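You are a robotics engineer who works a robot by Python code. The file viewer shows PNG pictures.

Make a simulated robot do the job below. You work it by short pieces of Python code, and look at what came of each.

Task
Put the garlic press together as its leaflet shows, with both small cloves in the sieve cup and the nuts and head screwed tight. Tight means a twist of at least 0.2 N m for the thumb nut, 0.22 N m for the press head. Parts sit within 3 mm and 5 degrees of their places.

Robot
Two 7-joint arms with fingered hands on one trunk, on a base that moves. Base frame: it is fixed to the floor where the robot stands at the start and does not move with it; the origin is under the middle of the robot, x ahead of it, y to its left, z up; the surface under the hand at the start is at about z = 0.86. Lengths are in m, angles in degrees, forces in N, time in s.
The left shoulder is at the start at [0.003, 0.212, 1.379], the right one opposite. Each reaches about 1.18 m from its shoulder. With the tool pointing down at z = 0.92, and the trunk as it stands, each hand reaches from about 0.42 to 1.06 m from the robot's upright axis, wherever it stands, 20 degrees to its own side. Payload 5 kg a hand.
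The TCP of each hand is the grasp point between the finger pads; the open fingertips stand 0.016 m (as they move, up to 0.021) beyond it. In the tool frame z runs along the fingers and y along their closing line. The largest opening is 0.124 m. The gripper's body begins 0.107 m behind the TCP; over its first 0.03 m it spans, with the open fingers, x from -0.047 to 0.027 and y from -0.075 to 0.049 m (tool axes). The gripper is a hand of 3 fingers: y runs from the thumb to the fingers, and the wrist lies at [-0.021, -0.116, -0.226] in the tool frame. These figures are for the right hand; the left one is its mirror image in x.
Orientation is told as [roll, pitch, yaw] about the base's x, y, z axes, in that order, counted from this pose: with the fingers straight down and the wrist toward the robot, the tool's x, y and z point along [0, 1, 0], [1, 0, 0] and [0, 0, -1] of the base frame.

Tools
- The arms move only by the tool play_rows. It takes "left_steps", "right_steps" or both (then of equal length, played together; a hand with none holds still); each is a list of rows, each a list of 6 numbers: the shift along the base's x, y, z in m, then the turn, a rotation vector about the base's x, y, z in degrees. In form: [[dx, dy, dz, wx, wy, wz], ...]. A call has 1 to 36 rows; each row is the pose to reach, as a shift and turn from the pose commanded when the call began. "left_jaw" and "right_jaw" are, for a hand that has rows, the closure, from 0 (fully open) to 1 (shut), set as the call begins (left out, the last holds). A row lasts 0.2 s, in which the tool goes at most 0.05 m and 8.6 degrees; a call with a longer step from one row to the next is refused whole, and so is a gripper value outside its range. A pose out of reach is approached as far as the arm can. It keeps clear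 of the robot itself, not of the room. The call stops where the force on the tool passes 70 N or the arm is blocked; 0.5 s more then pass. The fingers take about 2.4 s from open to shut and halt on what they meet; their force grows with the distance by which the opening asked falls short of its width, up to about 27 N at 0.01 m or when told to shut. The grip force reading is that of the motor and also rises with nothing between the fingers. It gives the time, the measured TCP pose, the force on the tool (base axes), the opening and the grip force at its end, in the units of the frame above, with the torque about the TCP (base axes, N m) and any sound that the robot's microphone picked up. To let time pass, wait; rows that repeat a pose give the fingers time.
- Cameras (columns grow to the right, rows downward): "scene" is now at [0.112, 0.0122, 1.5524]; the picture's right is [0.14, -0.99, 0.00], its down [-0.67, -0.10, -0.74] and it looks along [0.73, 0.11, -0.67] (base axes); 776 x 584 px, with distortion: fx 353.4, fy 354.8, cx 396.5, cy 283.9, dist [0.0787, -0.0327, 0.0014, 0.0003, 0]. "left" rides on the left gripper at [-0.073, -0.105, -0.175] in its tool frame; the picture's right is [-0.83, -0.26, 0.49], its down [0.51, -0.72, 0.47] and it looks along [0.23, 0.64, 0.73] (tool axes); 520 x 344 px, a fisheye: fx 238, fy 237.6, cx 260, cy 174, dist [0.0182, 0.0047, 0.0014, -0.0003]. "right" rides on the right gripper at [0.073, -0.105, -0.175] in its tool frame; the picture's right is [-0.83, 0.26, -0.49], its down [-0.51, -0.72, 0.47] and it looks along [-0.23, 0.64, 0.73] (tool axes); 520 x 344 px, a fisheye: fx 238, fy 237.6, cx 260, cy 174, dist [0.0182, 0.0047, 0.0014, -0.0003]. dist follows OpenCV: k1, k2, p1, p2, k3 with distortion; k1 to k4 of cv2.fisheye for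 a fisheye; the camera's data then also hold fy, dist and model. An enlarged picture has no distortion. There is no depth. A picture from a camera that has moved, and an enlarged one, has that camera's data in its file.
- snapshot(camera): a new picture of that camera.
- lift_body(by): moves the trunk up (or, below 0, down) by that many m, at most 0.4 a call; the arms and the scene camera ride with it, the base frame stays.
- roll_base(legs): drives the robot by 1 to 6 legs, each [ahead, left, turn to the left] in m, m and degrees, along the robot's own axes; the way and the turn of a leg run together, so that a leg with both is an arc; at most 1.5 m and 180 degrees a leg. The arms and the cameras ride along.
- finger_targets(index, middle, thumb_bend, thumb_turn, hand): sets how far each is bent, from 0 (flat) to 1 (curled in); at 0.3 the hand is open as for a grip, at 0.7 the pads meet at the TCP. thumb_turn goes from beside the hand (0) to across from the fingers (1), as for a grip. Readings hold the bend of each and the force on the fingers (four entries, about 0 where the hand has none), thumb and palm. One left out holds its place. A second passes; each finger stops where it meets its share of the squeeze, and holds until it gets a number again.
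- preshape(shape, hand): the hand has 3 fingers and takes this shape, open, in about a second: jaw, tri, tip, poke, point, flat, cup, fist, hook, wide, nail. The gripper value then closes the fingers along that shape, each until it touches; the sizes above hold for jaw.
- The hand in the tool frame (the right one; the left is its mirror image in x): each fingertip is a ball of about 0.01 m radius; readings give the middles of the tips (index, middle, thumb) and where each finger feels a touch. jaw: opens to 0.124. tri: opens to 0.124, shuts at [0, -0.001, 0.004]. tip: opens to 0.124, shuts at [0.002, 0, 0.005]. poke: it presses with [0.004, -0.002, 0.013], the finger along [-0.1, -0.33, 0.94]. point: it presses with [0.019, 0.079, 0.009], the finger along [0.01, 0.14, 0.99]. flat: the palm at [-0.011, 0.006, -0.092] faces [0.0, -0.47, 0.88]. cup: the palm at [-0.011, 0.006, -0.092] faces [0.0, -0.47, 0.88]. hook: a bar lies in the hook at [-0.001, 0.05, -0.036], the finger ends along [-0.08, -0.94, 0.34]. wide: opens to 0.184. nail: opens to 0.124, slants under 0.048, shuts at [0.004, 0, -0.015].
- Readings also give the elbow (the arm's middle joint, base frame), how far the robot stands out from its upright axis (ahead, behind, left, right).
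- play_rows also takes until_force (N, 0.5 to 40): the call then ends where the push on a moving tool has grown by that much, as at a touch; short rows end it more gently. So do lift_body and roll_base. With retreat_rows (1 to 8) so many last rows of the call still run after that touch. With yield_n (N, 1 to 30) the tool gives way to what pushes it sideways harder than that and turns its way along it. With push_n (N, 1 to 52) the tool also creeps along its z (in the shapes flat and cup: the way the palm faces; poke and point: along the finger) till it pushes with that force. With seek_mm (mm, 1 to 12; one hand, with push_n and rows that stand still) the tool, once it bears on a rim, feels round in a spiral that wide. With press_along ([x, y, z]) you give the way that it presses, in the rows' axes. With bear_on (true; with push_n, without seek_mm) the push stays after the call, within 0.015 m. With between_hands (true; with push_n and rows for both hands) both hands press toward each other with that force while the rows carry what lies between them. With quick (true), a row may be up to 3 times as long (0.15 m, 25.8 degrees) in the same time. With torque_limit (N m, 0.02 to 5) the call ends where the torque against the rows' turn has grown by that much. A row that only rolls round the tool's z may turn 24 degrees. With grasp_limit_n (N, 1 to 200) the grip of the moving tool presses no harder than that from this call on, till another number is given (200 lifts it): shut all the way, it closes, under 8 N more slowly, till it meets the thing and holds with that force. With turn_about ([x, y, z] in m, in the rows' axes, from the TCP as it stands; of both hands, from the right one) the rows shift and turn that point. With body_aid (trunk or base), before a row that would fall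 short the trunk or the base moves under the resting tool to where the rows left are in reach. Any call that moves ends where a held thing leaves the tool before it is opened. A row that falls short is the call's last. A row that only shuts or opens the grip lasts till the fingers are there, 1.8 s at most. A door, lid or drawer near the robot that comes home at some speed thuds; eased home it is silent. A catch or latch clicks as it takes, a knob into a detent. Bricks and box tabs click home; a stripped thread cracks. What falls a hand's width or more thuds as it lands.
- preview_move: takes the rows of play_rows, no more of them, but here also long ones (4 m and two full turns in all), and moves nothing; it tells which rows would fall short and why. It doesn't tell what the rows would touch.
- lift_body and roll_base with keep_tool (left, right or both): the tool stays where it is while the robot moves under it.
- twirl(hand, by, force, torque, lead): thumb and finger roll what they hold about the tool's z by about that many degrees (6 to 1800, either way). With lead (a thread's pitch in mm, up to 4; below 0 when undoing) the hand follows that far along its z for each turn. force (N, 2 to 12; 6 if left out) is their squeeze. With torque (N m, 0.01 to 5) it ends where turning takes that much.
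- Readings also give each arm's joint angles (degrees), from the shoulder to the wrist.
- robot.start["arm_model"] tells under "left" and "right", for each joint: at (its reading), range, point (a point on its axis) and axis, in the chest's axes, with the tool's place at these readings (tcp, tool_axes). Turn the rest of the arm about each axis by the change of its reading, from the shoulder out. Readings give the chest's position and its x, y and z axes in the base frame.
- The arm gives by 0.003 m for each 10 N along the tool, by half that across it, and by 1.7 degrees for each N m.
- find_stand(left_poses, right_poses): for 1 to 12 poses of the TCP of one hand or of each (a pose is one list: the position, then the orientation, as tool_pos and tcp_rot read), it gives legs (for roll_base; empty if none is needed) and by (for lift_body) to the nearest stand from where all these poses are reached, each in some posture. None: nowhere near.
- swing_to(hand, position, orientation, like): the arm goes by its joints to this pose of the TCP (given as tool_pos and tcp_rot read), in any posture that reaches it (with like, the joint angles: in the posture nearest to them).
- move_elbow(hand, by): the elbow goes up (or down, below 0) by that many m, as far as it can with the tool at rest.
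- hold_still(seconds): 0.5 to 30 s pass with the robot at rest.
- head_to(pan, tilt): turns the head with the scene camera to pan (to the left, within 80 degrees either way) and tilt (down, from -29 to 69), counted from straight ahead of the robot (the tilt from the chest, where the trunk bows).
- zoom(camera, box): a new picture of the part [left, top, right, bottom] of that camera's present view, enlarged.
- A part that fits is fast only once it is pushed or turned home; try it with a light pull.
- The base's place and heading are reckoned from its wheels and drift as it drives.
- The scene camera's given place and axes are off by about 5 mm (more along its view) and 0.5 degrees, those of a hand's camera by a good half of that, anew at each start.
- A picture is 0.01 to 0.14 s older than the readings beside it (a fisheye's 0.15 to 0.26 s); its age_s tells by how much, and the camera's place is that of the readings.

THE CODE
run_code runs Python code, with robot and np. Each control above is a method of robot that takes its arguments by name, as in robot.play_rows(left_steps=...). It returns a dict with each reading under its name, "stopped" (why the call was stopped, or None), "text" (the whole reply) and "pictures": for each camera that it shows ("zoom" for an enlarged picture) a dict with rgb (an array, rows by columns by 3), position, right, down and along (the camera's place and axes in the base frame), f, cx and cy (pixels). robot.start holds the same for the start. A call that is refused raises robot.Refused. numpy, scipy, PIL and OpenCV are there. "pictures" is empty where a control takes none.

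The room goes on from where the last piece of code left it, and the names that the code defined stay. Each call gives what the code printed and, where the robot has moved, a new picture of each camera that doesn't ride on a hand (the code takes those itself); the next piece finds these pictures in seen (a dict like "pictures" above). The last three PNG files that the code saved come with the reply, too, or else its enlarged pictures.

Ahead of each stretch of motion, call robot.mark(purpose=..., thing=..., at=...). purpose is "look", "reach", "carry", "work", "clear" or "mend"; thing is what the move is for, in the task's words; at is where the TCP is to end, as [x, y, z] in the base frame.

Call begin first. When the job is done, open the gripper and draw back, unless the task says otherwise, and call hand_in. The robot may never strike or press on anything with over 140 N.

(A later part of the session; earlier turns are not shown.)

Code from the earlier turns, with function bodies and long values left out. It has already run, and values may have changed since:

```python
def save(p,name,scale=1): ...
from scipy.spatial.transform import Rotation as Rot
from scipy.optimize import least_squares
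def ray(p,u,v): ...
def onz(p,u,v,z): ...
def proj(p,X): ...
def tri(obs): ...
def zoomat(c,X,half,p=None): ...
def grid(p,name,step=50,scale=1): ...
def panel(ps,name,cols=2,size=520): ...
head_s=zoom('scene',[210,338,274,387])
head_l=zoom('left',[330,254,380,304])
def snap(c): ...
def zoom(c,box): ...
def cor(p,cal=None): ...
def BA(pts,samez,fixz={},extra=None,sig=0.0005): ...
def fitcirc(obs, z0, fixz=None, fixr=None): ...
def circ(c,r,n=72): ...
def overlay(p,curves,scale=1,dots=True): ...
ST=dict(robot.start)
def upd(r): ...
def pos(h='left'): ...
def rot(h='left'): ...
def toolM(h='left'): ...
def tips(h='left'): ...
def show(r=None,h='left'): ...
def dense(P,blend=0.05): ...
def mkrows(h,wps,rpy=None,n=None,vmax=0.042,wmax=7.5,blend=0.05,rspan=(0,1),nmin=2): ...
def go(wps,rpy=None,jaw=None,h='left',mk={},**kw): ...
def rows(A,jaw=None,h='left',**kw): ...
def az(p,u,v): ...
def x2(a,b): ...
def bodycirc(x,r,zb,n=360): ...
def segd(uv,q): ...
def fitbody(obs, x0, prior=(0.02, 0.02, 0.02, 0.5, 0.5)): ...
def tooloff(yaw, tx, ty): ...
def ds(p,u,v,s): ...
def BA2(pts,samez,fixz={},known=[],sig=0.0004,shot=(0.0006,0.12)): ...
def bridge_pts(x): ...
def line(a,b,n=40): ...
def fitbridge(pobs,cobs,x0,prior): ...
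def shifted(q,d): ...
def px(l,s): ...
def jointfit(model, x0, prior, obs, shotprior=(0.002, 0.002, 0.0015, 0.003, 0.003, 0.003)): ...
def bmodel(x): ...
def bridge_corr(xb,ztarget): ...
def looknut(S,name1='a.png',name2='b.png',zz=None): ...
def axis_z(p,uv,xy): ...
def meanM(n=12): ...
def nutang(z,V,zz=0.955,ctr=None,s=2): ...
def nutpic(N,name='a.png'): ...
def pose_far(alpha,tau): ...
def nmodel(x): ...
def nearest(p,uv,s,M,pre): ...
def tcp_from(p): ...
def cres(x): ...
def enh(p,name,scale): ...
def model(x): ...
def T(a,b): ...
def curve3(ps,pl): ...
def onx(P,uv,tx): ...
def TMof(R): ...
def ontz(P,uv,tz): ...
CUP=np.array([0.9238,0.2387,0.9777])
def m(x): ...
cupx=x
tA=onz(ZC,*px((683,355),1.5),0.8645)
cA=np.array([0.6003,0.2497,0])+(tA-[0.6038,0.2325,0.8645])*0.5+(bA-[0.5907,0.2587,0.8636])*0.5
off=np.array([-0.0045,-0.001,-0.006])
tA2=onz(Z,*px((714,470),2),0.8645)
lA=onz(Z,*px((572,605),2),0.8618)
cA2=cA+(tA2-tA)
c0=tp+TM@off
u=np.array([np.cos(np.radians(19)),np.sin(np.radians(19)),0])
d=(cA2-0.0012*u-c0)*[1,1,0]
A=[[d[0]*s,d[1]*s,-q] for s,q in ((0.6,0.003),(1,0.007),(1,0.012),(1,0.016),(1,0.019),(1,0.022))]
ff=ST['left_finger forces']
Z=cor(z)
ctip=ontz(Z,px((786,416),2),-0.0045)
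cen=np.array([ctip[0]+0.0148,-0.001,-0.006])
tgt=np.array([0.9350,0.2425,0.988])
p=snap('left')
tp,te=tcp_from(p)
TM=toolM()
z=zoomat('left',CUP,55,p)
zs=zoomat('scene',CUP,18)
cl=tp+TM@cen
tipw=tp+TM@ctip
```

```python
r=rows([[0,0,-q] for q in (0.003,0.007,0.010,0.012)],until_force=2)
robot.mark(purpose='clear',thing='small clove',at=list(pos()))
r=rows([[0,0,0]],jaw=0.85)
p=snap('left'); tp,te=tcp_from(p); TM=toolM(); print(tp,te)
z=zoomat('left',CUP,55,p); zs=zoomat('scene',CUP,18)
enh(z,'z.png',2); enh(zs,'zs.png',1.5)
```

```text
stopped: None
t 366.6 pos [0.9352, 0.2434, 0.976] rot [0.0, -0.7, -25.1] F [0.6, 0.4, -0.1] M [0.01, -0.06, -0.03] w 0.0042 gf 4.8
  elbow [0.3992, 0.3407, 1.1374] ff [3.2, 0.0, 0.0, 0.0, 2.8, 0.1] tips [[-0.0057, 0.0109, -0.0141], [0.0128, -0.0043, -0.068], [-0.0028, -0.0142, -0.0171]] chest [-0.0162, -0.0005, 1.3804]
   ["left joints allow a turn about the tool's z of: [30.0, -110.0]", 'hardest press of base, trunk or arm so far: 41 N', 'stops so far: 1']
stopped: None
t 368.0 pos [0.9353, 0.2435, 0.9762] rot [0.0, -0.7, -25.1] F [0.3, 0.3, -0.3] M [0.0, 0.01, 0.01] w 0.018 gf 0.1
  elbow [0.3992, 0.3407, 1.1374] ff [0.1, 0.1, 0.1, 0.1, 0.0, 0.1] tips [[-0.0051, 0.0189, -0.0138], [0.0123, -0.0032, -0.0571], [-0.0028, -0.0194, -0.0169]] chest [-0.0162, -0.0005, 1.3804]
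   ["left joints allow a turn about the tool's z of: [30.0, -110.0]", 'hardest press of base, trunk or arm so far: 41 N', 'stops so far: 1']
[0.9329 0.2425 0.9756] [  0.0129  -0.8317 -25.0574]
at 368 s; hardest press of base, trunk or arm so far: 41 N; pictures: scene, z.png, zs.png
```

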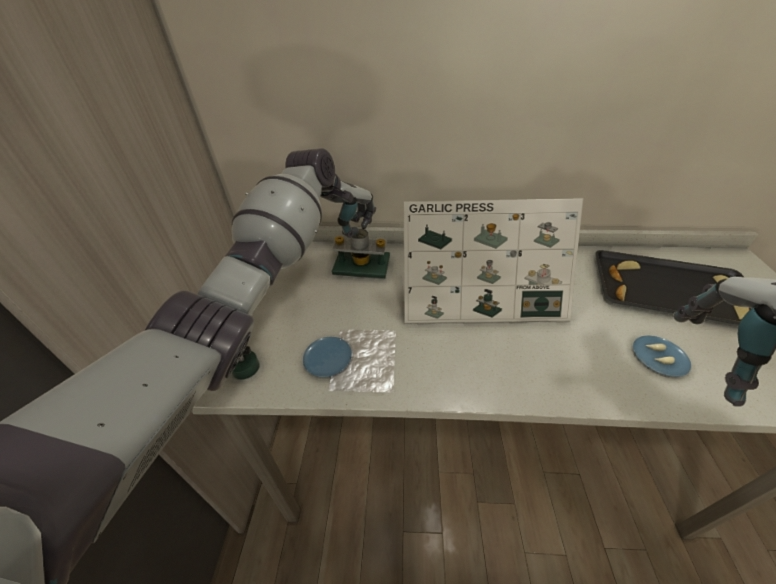

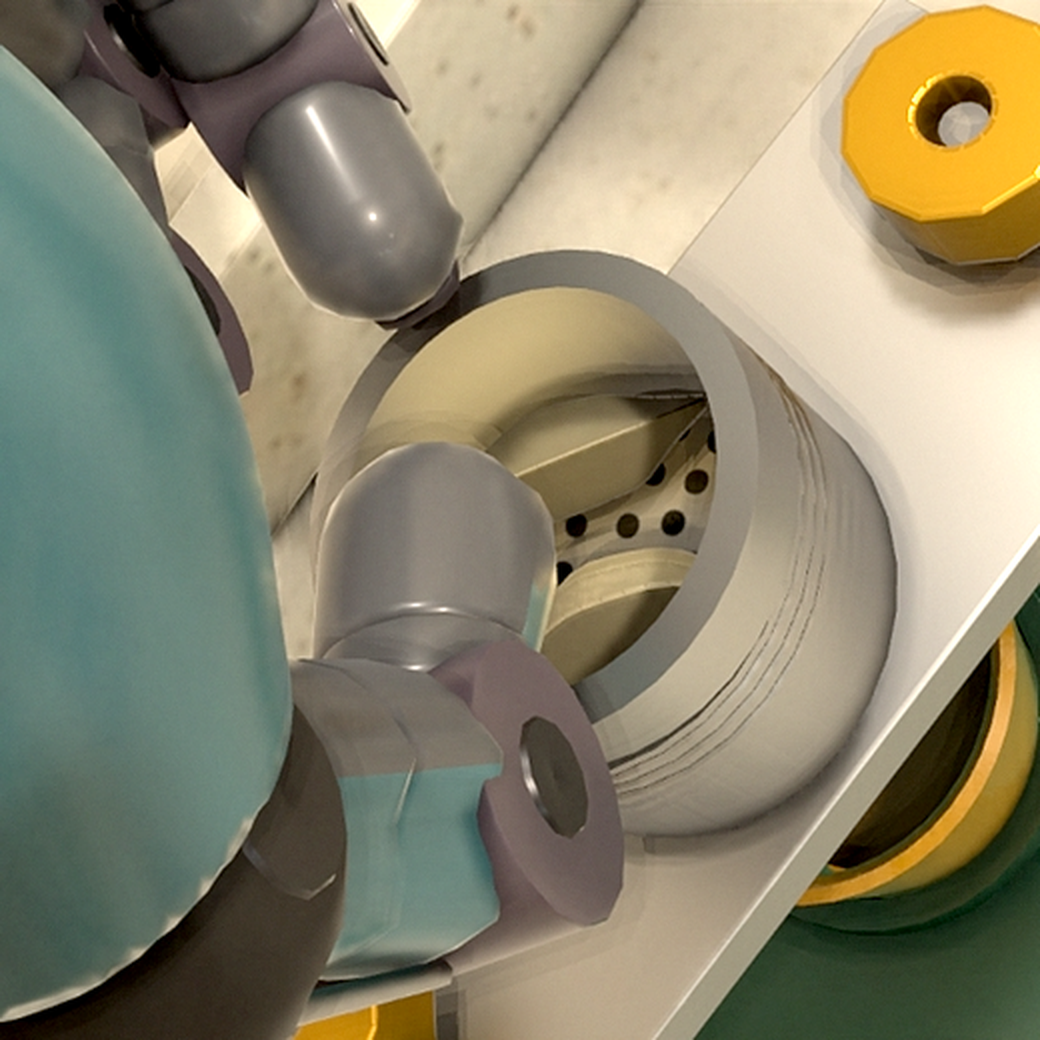

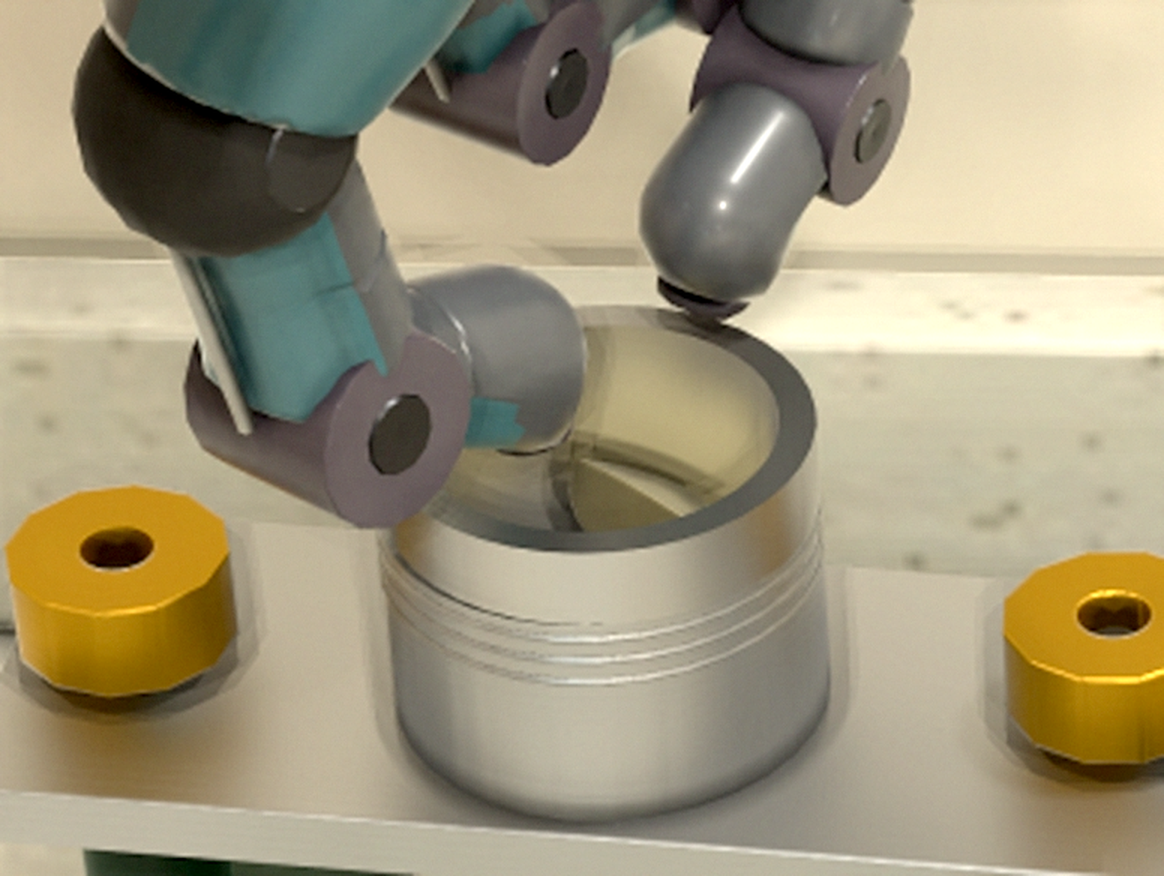

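```python
enh(head_s,'hs.png',1.5); enh(head_l,'hl.png',2)
AM=robot.start['arm_model']['left']; print(AM)
print(ST['left_joint angles'],ST['chest position'],ST['chest axes'])
```

```text
{'at': [30.48, 42.72, 11.34, 119.79, 46.04, -105.84, 12.71], 'range': [[-66.0, 170.0], [-23.0, 147.0], [-147.0, 147.0], [2.0, 144.0], [-164.0, 164.0], [-115.0, 115.0], [-172.0, 172.0]], 'point': [[0.02, 0.1279, 0.0], [0.02, 0.2117, 0.0], [0.0735, 0.3091, -0.0909], [0.2262, 0.5414, -0.2809], [0.3208, 0.5352, -0.1702], [0.4678, 0.4717, 0.0838], [0.5058, 0.4717, 0.0441]], 'axis': [[0.0, -1.0, 0.0], [0.8618, 0.0, 0.5072], [-0.3727, -0.6784, 0.6332], [0.5068, -0.7204, -0.4735], [-0.4894, 0.2117, -0.8459], [-0.1591, -0.9755, -0.1521], [-0.6913, 0.0001, 0.7226]], 'slides': [False, False, False, False, False, False, False], 'tcp': [0.6092, 0.4503, -0.1266], 'tool_axes': [[0.0001, 1.0, 0.0], [0.9931, -0.0001, 0.1172], [0.1172, 0.0, -0.9931]]}
[61.5, 17.0, -21.5, 52.1, 40.6, -66.4, -20.7] [-0.0162, -0.0005, 1.3804] [[0.9928, 0.0, -0.1195], [0.0, 1.0, 0.0], [0.1195, 0.0, 0.9928]]
at 368 s; hardest press of base, trunk or arm so far: 41 N; pictures: hs.png, hl.png
```

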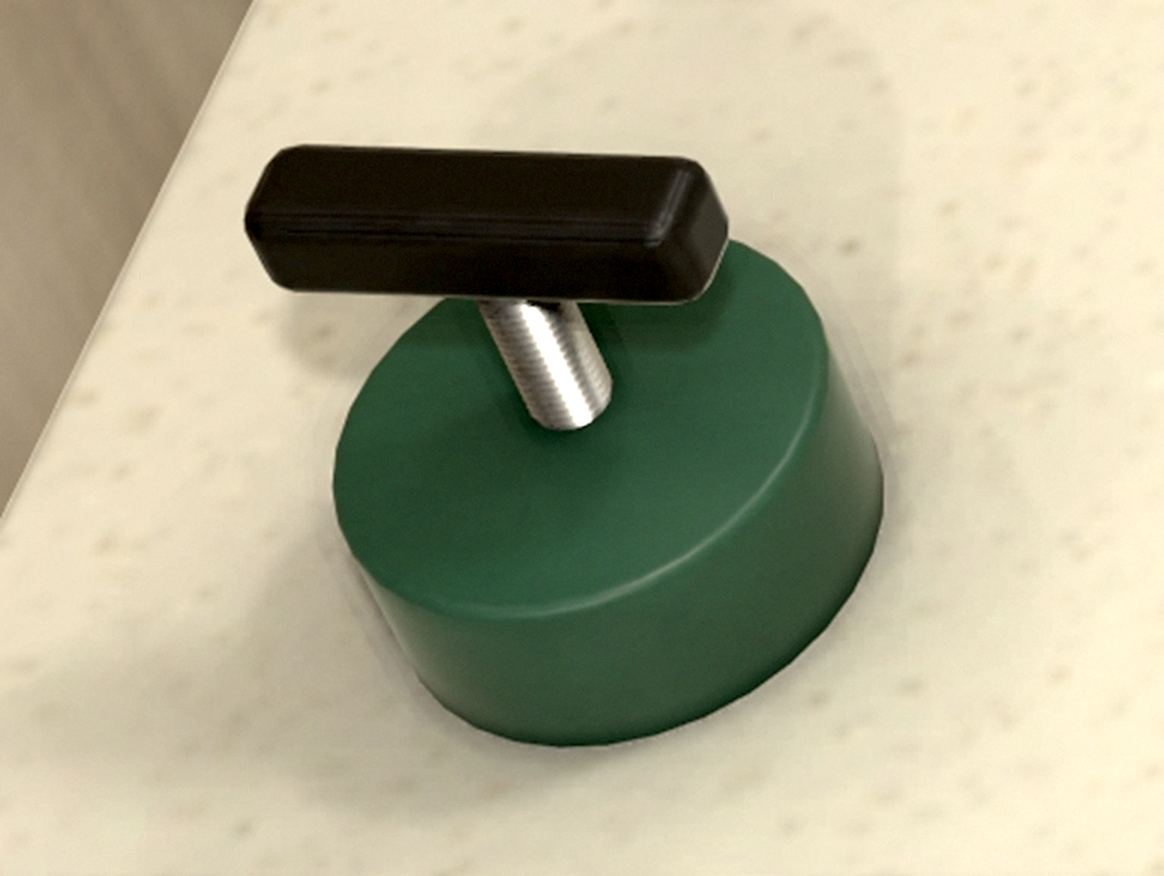

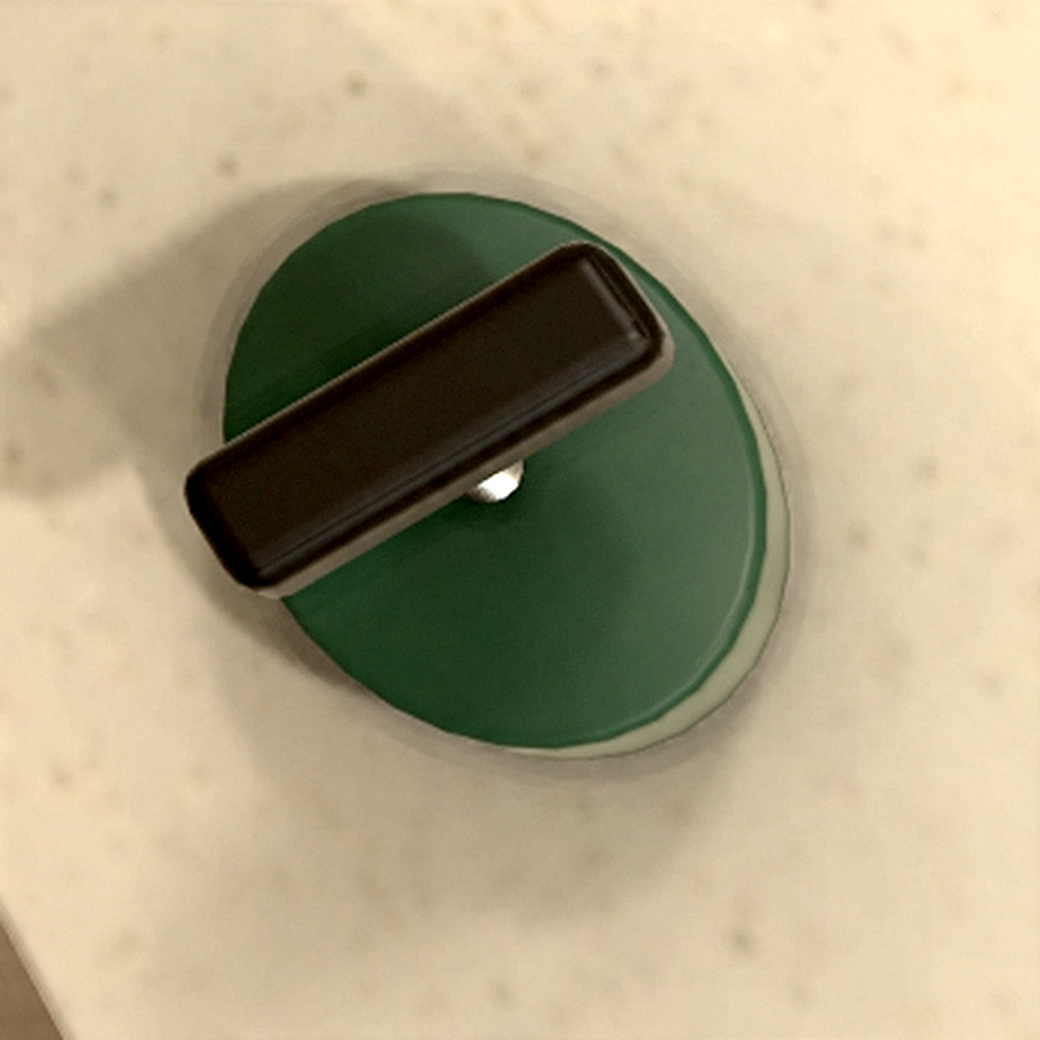

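```python
def m(x): return dict(t=circ([x[0],x[1],x[2]],x[3]),b=circ([x[0],x[1],0.8595],x[3]))
obs=[(head_s,'t',[(440,302),(365,385),(334,470),(350,550),(420,608),(520,622),(650,587),(770,500),(828,390),(815,300),(740,242)],1.5,0.5),
(head_s,'b',[(420,682),(490,732),(580,746),(700,718),(810,640),(870,555),(883,480)],1.5,0.5),
(head_l,'t',[(224,420),(245,310),(320,228),(440,193),(560,220),(700,325),(755,440),(765,560),(710,680),(600,742),(470,738),(350,680),(290,610)],2,0.5),
(head_l,'b',[(788,500),(780,610),(720,705),(610,757)],2,0.5)]
hx,sh,rms,sd=jointfit(m,[0.531,0.418,0.888,0.0295],[0.01,0.01,0.01,0.005],obs); print(hx,sh,rms,sd)
CP=np.array(ST['chest position']); CAx=np.array(ST['chest axes']).T
Q0=np.array(AM['at']); PT=np.array(AM['point']); AX=np.array(AM['axis']); AX/=np.linalg.norm(AX,axis=1)[:,None]; RG=np.array(AM['range'])
def fk(q):
    R=np.eye(3); t=np.zeros(3); pts=[]
    for i in range(7):
        pts.append(R@PT[i]+t)
        Ri=Rot.from_rotvec(AX[i]*np.radians(q[i]-Q0[i])).as_matrix()
        t=t+R@(PT[i]-Ri@PT[i]); R=R@Ri
    return CP+CAx@(R@np.array(AM['tcp'])+t), CAx@R@np.array(AM['tool_axes']).T, [CP+CAx@x for x in pts]
P_,M_,pts=fk(ST['left_joint angles']); print(P_,pos(),pts[3],ST['left_elbow'])
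def ik(P,rpy,qref,w=np.ones(7),q0=None):
    Mt=TMof(Rot.from_euler('xyz',rpy,degrees=True))
    def res(q):
        a,M,_=fk(q); return np.r_[(a-P)*3000,Rot.from_matrix(M@Mt.T).as_rotvec()*1000,(q-qref)*w*0.01]
    s=least_squares(res,qref if q0 is None else q0); return s.x,fk(s.x)[2][3]
qref=np.array([8.8,26.6,-8.7,117.0,22.8,-73.2,8.7])
data=[((0.5739,0.2448,0.8635),(0,-5,-24.9),(0.0543,0.4593,0.9706)),((0.5791,0.242,0.8885),(0,-0.4,-25.2),(0.0896,0.4647,0.9777)),((0.5943,0.2554,0.8755),(0,-4.1,19),(0.0813,0.3995,0.9448)),((0.9353,0.2435,0.9762),(0,-0.7,-25.1),(0.3992,0.3407,1.1374))]
for P,e,el in data: print(np.round(ik(np.array(P),e,qref)[1],3),el)
for yaw in (0,20,35,50):
    for P in ((0.531,0.418,0.882),(0.531,0.418,0.98),(0.62,0.35,1.02),(0.72,0.3,1.03)):
        q,el=ik(np.array(P),(0,0,yaw),qref); print(yaw,P,np.round(el,3),np.round(q))
```

```text
[0.5316 0.4189 0.8862 0.0296] [-0.0003  0.0002  0.0005  0.0003  0.0004  0.    ] 0.44860995869425674 [0.0003 0.0002 0.0004 0.0001]
[0.9359 0.242  0.976 ] [0.9353 0.2435 0.9762] [0.3992 0.3384 1.1383] [0.3992, 0.3407, 1.1374]
[0.053 0.455 0.968] (0.0543, 0.4593, 0.9706)
[0.087 0.452 0.972] (0.0896, 0.4647, 0.9777)
[0.067 0.329 0.917] (0.0813, 0.3995, 0.9448)
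[0.4   0.315 1.128] (0.3992, 0.3407, 1.1374)
0 (0.531, 0.418, 0.882) [-0.007  0.48   0.981] [  0.  34.   9. 117.  31. -74.   8.]
0 (0.531, 0.418, 0.98) [0.03  0.5   0.996] [  6.  36.  12. 123.  36. -85.  11.]
0 (0.62, 0.35, 1.02) [0.149 0.466 0.998] [ 23.  32.  -1. 117.  30. -92.  15.]
0 (0.72, 0.3, 1.03) [0.244 0.41  1.014] [ 36.  25.  -8. 104.  23. -91.  13.]
20 (0.531, 0.418, 0.882) [0.002 0.424 0.948] [  2.  26.   9. 119.  14. -81.  24.]
20 (0.531, 0.418, 0.98) [0.047 0.45  0.964] [  8.  29.  11. 126.  18. -94.  25.]
20 (0.62, 0.35, 1.02) [0.164 0.416 0.975] [  24.   25.   -1.  119.   12. -100.   27.]
20 (0.72, 0.3, 1.03) [0.253 0.367 0.999] [ 36.  20.  -8. 105.   7. -98.  28.]
35 (0.531, 0.418, 0.882) [0.018 0.382 0.93 ] [  4.  20.   8. 120.   1. -88.  34.]
35 (0.531, 0.418, 0.98) [0.067 0.41  0.946] [  11.   24.    9.  126.    5. -101.   33.]
35 (0.62, 0.35, 1.02) [0.18  0.377 0.964] [  25.   20.   -2.  118.   -1. -106.   36.]
35 (0.72, 0.3, 1.03) [0.265 0.335 0.995] [  37.   16.   -9.  104.   -5. -103.   37.]
50 (0.531, 0.418, 0.882) [0.039 0.347 0.919] [  7.  16.   7. 119. -10. -94.  44.]
50 (0.531, 0.418, 0.98) [0.091 0.373 0.935] [  13.   19.    7.  125.   -7. -107.   41.]
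50 (0.62, 0.35, 1.02) [0.198 0.343 0.96 ] [  27.   16.   -3.  117.  -12. -112.   44.]
50 (0.72, 0.3, 1.03) [0.279 0.307 0.997] [  38.   12.   -9.  102.  -15. -109.   47.]
at 368 s; hardest press of base, trunk or arm so far: 41 N; pictures: none, as the robot has not moved
```

```python
robot.mark(purpose='reach',thing='press head',at=[0.5316,0.4189,0.8805])
r=go([[0.933,0.244,1.02],[0.76,0.285,1.03],[0.585,0.38,1.0]],rpy=[0,0,42],mk=dict(blend=0.04,rspan=(0.1,0.85))); print(ST['stands out'],ST['left_joint angles'])
zs_full=zoomat('scene',[0.923,0.2384,0.96],22); enh(zs_full,'zs.png',1.5)
if r['stopped'] is None:
    r=upd(robot.preshape(shape='tri',hand='left')); show(r)
p=snap('left'); tp,te=tcp_from(p); print(tp,te)
z=zoomat('left',[0.5316,0.4189,0.89],50,p); save(overlay(z,[circ(hx[:3],0.0296),circ([hx[0],hx[1],0.8595],0.0296)],2),'z.png')
```

```text
stopped: None
t 371.5 pos [0.5838, 0.3782, 1.0003] rot [-0.2, -0.4, 42.0] F [0.0, -0.1, -0.8] M [-0.02, 0.0, -0.03] w 0.0183 gf 0.2
  elbow [0.136, 0.4473, 0.9781] ff [0.1, 0.0, 0.1, 0.0, 0.0, 0.0] tips [[-0.0051, 0.0189, -0.0138], [0.0123, -0.0032, -0.0571], [-0.0028, -0.0206, -0.0165]] chest [-0.0156, -0.0005, 1.3799]
   ["left joints allow a turn about the tool's z of: [250.0, -90.0]", 'hardest press of base, trunk or arm so far: 41 N', 'stops so far: 1']
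[0.647, 0.26, 0.534, 0.772] [20.5, 29.8, -5.3, 121.6, 3.7, -106.3, 49.9]
stopped: None
t 372.4 pos [0.5841, 0.3781, 0.9998] rot [0.0, -0.2, 42.0] F [0.7, 1.0, -0.2] M [0.01, 0.02, 0.0] w 0.1118 gf 0.2
  elbow [0.136, 0.4473, 0.9781] ff [0.0, 0.0, 0.2, 0.0, 0.0, 0.0] tips [[-0.0113, 0.0656, 0.0053], [0.0135, 0.0634, 0.0049], [-0.0022, -0.0706, 0.0023]] chest [-0.0153, -0.0005, 1.3798]
   ['hardest press of base, trunk or arm so far: 41 N', 'stops so far: 1']
[0.5811 0.3768 1.0002] [ 0.0091 -0.2511 41.9895]
at 373 s; hardest press of base, trunk or arm so far: 41 N; pictures: scene, zs.png, z.png
```

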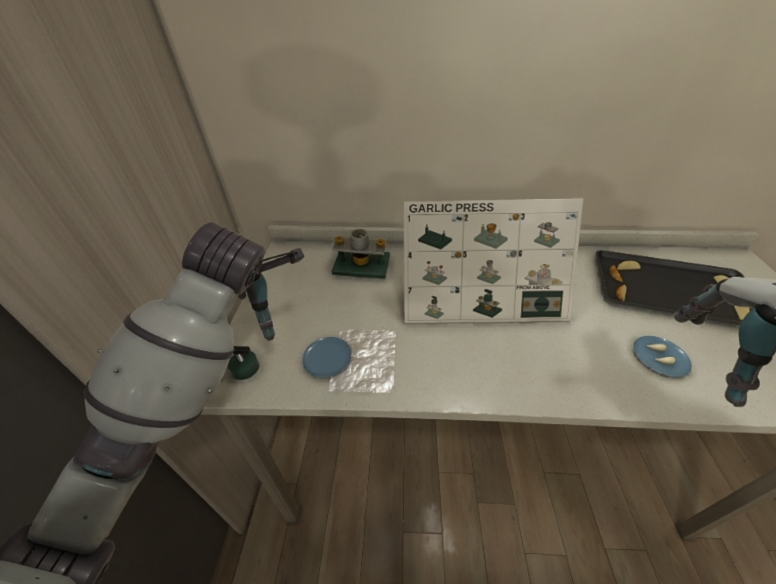

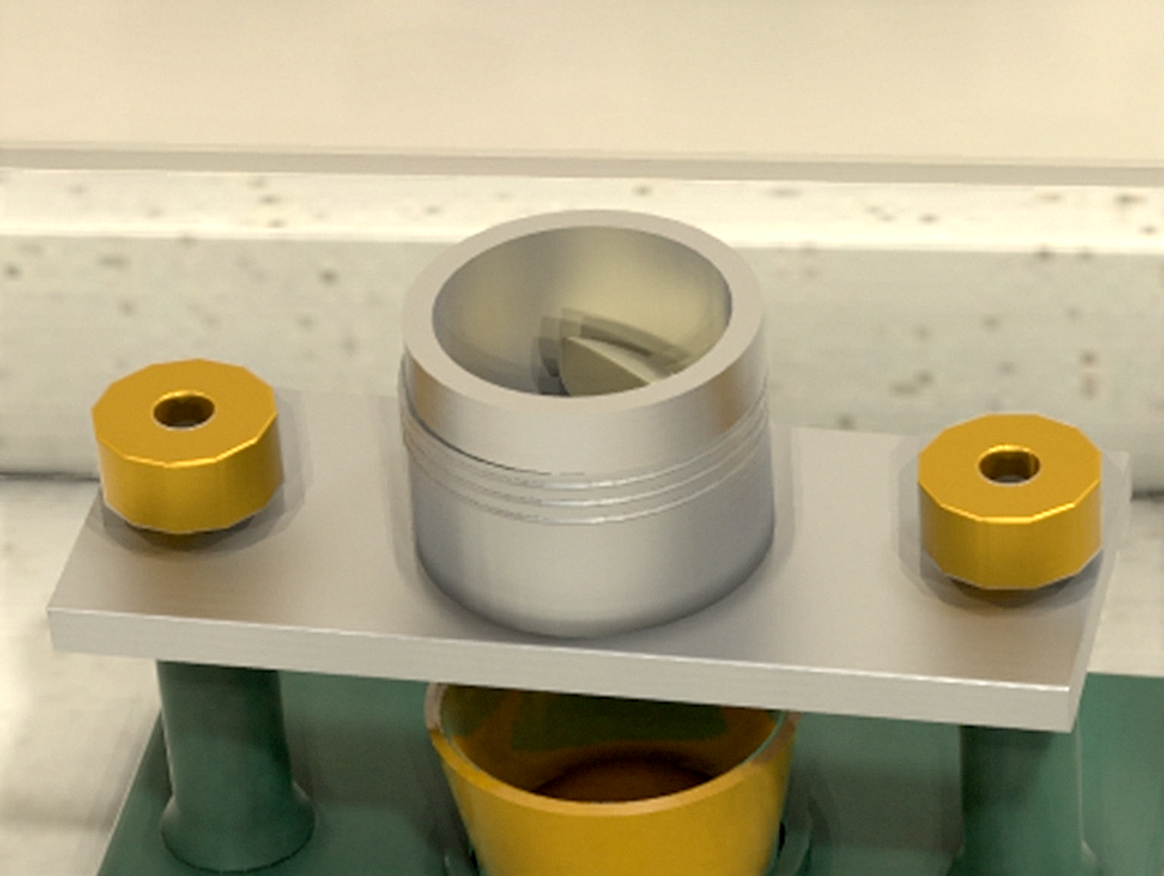

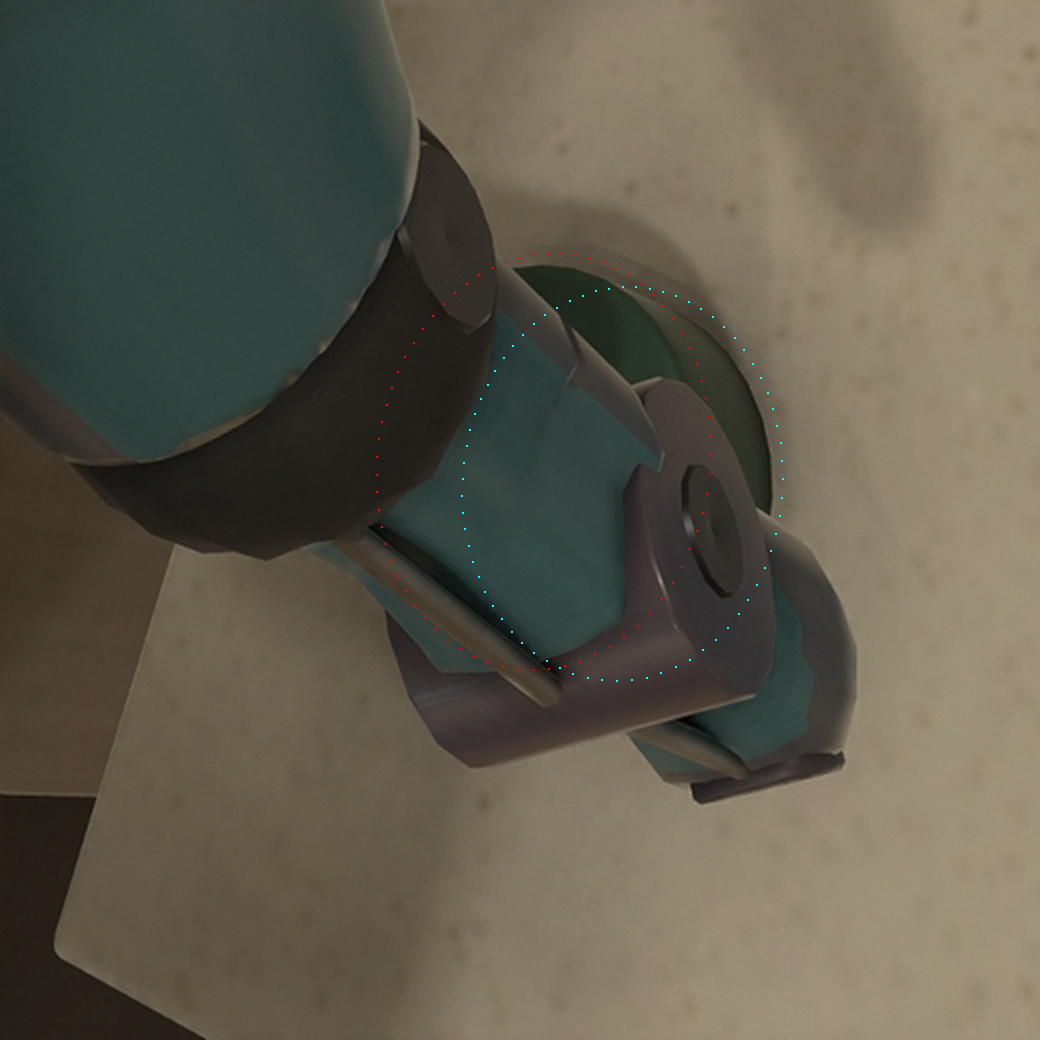

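```python
H=np.array([0.5335,0.4215])
r=go([[*H,0.975],[*H,0.8815]],rpy=[0,0,42],jaw=0.3,mk=dict(blend=0.025,vmax=0.028)); print(ST['stands out'])
p=snap('left'); tp,te=tcp_from(p); TM=toolM(); print(tp,te,[tp+TM@t for t in np.array(ST['left_fingertips'])])
z=zoomat('left',[0.5316,0.4189,0.885],70,p); save(overlay(z,[circ(hx[:3],0.0296),circ([hx[0],hx[1],0.8595],0.0296)],2),'z.png')
zs=zoomat('scene',[0.5316,0.4189,0.89],30); enh(zs,'zs.png',1.5)
```

```text
stopped: None
t 374.8 pos [0.5344, 0.4197, 0.8794] rot [-0.2, -0.1, 42.0] F [0.0, 1.1, -0.2] M [-0.03, 0.0, -0.01] w 0.0856 gf 0.1
  elbow [0.0251, 0.4535, 0.9632] ff [0.1, 0.0, 0.0, 0.0, 0.0, 0.0] tips [[-0.0122, 0.0524, 0.0046], [0.0122, 0.0531, 0.0053], [0.0005, -0.054, 0.0044]] chest [-0.016, -0.0005, 1.3802]
   ["left joints allow a turn about the tool's z of: [250.0, -200.0]", 'hardest press of base, trunk or arm so far: 41 N', 'stops so far: 1']
[0.615, 0.26, 0.543, 0.772]
[0.5326 0.4183 0.8794] [-0.0952 -0.0997 42.0217] [array([0.5797, 0.4443, 0.8749]), array([0.5639, 0.4629, 0.8741]), array([0.4921, 0.3826, 0.8749])]
at 375 s; hardest press of base, trunk or arm so far: 41 N; pictures: scene, z.png, zs.png
```

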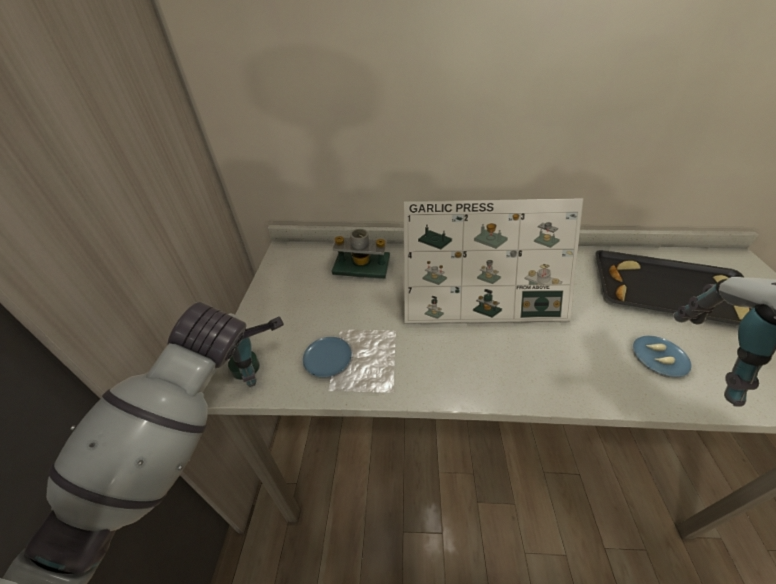

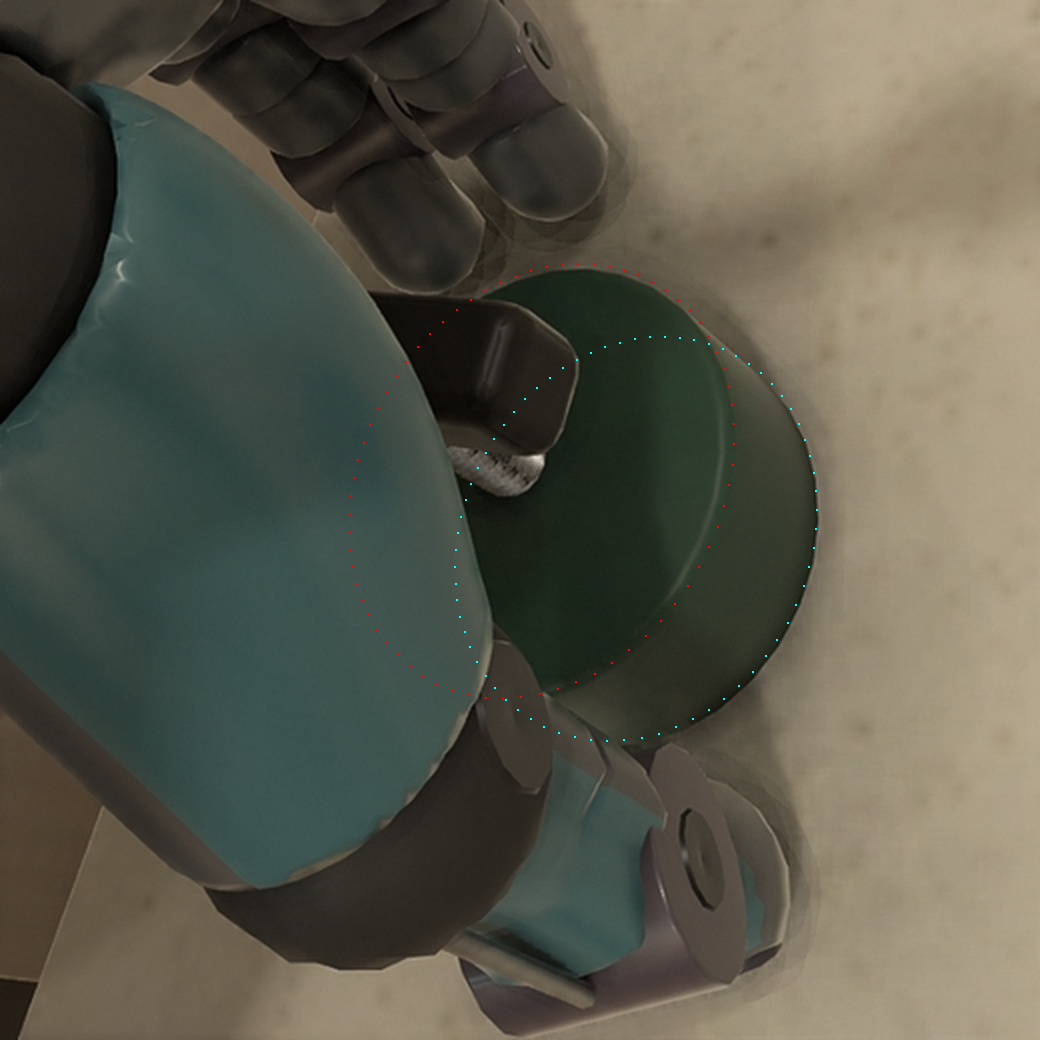

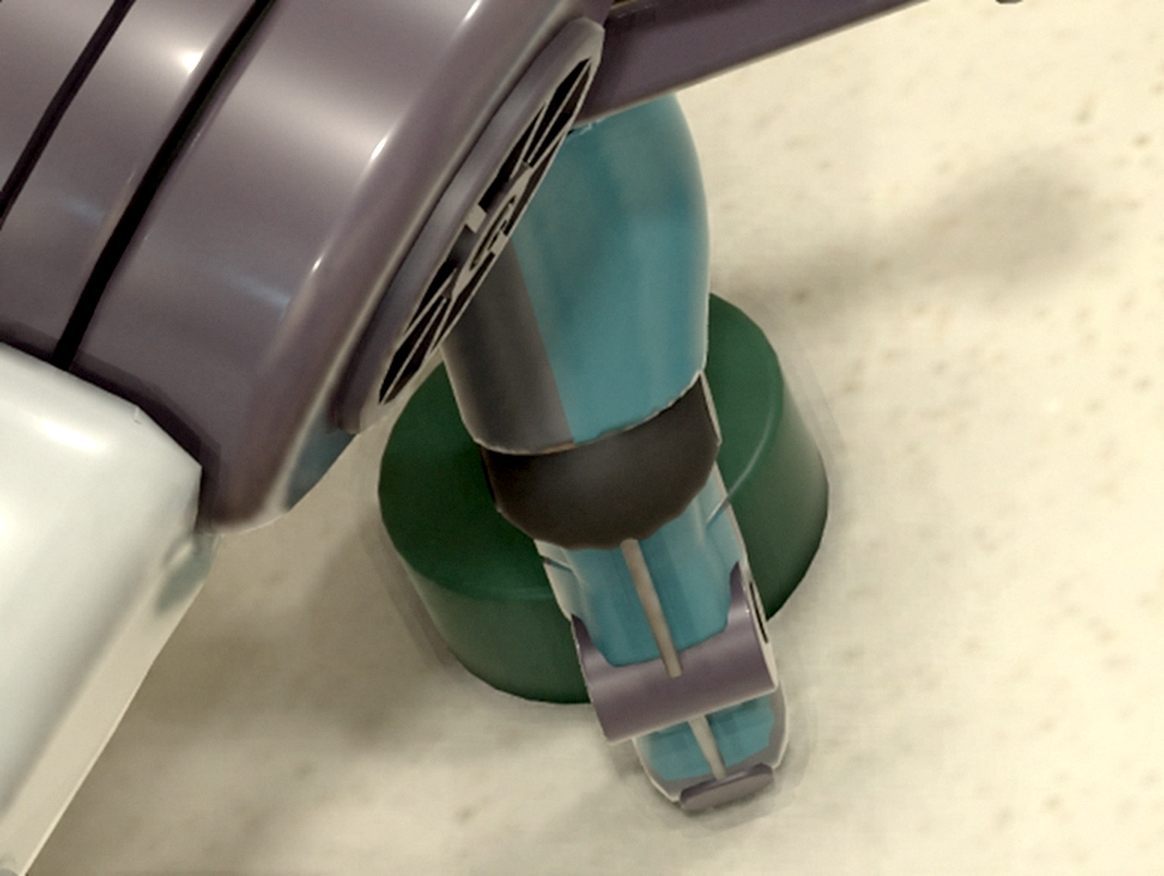

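```python
r=rows([[0,0,0]]*5,jaw=1.0,grasp_limit_n=14); print(ST['left_touch'])
p=snap('left'); tp,te=tcp_from(p); TM=toolM(); print(tp,te)
z=zoomat('left',[0.5316,0.4189,0.88],55,p); enh(z,'z.png',2); zg=z; tpg=tp.copy(); TMg=TMof(Rot.from_euler('xyz',te,degrees=True))
```

```text
stopped: None
t 377.6 pos [0.5344, 0.4198, 0.8791] rot [-0.2, -0.2, 42.0] F [0.2, 0.8, -0.5] M [0.06, -0.03, -0.01] w 0.0477 gf 13.4
  elbow [0.0251, 0.4535, 0.9632] ff [6.7, 6.8, 0.0, 0.0, 13.2, 0.1] tips [[-0.0124, 0.0297, 0.0057], [0.0121, 0.0312, 0.0043], [0.0003, -0.0401, 0.0044]] chest [-0.0159, -0.0005, 1.3802]
   ["left joints allow a turn about the tool's z of: [250.0, -200.0]", 'hardest press of base, trunk or arm so far: 41 N', 'stops so far: 1']
[[-0.0089, 0.0241, 0.0054], [0.0099, 0.0238, 0.0057], [-0.0001, -0.0321, 0.0032]]
[0.5325 0.4184 0.879 ] [-0.1605 -0.1778 42.0356]
at 378 s; hardest press of base, trunk or arm so far: 41 N; pictures: scene, z.png
```

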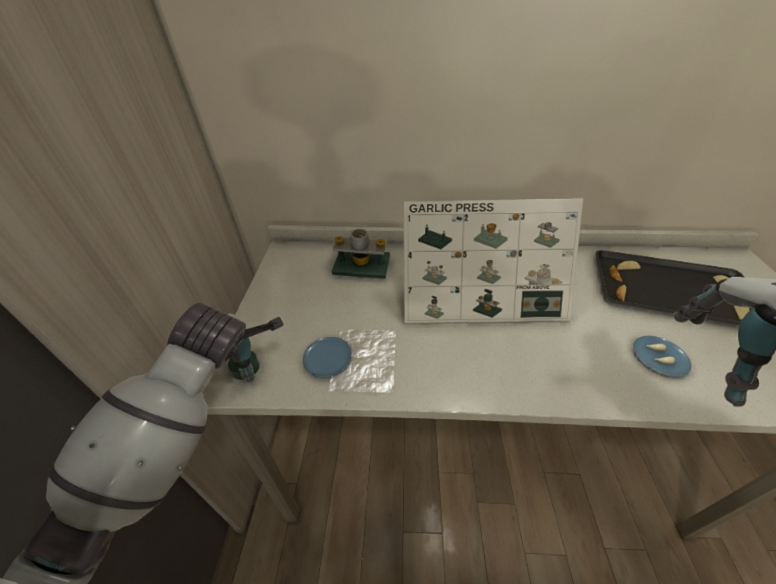

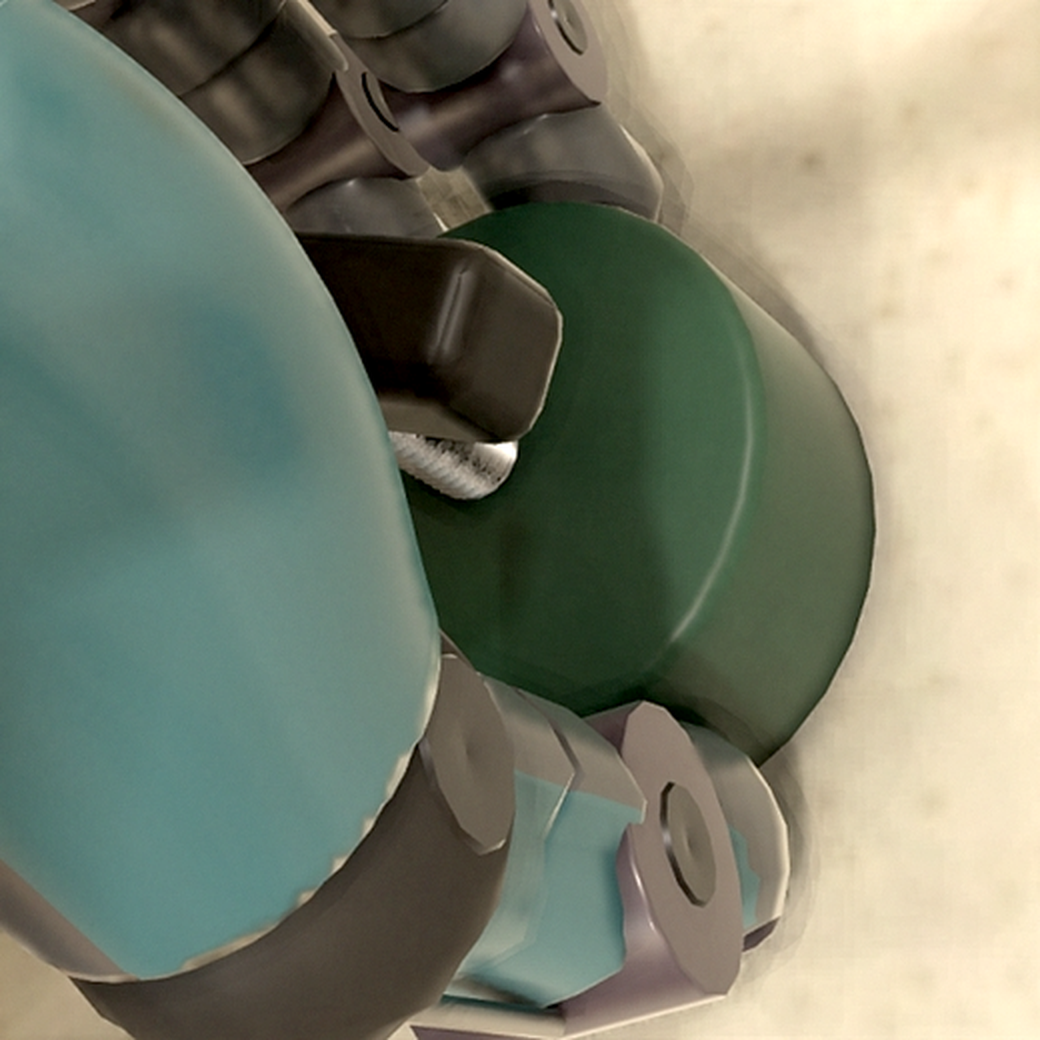

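```python
def m(x): return dict(t=circ([x[0],x[1],0.8862+x[2]],0.0296),b=circ([x[0],x[1],0.8595+x[2]],0.0296))
x,sh,rms,sd=jointfit(m,[0.531,0.418,0],[0.01,0.01,0.001],[(zg,'t',[(440,237),(500,210),(570,202),(650,220),(720,275),(757,350),(764,430),(750,520),(715,605),(680,655)],2,0.5),(zg,'b',[(830,370),(865,450),(875,530),(862,610),(825,695),(762,765)],2,0.5)],shotprior=(1e-5,)*6)
hb=TMg.T@(np.array([x[0],x[1],0.8595+x[2]])-tpg); print(x,rms,'cap bottom centre in tool',hb)
Rt=Rot.from_euler('xyz',[0,0,20],degrees=True)
tgt=np.array([0.9245,0.2390,0.9777+0.008])-TMof(Rt)@hb; print(tgt)
robot.mark(purpose='carry',thing='press head',at=list(tgt-[0,0,0.02]))
r=go([[0.5344,0.4198,0.93],[0.62,0.34,1.0],[0.78,0.27,1.045],[tgt[0],tgt[1],1.045],tgt],rpy=[0,0,20],mk=dict(blend=0.04,vmax=0.04,rspan=(0.3,0.8))); print(ST['stands out'],ST['left_touch'])
p=snap('left'); tp,te=tcp_from(p); TM=TMof(Rot.from_euler('xyz',te,degrees=True)); print(tp,te)
z=zoomat('left',[0.924,0.239,0.98],62,p); zs=zoomat('scene',[0.924,0.239,0.985],22)
enh(z,'z.png',2); enh(zs,'zs.png',1.5)
```

```text
[ 0.5301  0.4185 -0.0003] 0.43340252915634636 cap bottom centre in tool [ 0.0016 -0.0017  0.0198]
[0.9267 0.238  1.0055]
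stopped: None
t 381.9 pos [0.9279, 0.2389, 1.0077] rot [0.3, 0.2, 19.9] F [0.3, 0.2, -1.0] M [-0.03, 0.02, 0.0] w 0.0474 gf 14.1
  elbow [0.3953, 0.3066, 1.1164] ff [6.6, 7.1, 0.1, 0.0, 13.1, 0.1] tips [[-0.0124, 0.0297, 0.0057], [0.0121, 0.0312, 0.0043], [0.0003, -0.0401, 0.0044]] chest [-0.0156, -0.0006, 1.3801]
   ["left joints allow a turn about the tool's z of: [80.0, -70.0]", 'hardest press of base, trunk or arm so far: 41 N', 'stops so far: 1']
[1.0, 0.26, 0.389, 0.772] [[-0.009, 0.0243, 0.0052], [0.0103, 0.0235, 0.005], [-0.0002, -0.0317, 0.0034]]
[0.9243 0.2379 1.0075] [ 0.0544  0.3133 20.    ]
at 382 s; hardest press of base, trunk or arm so far: 41 N; pictures: scene, z.png, zs.png
```

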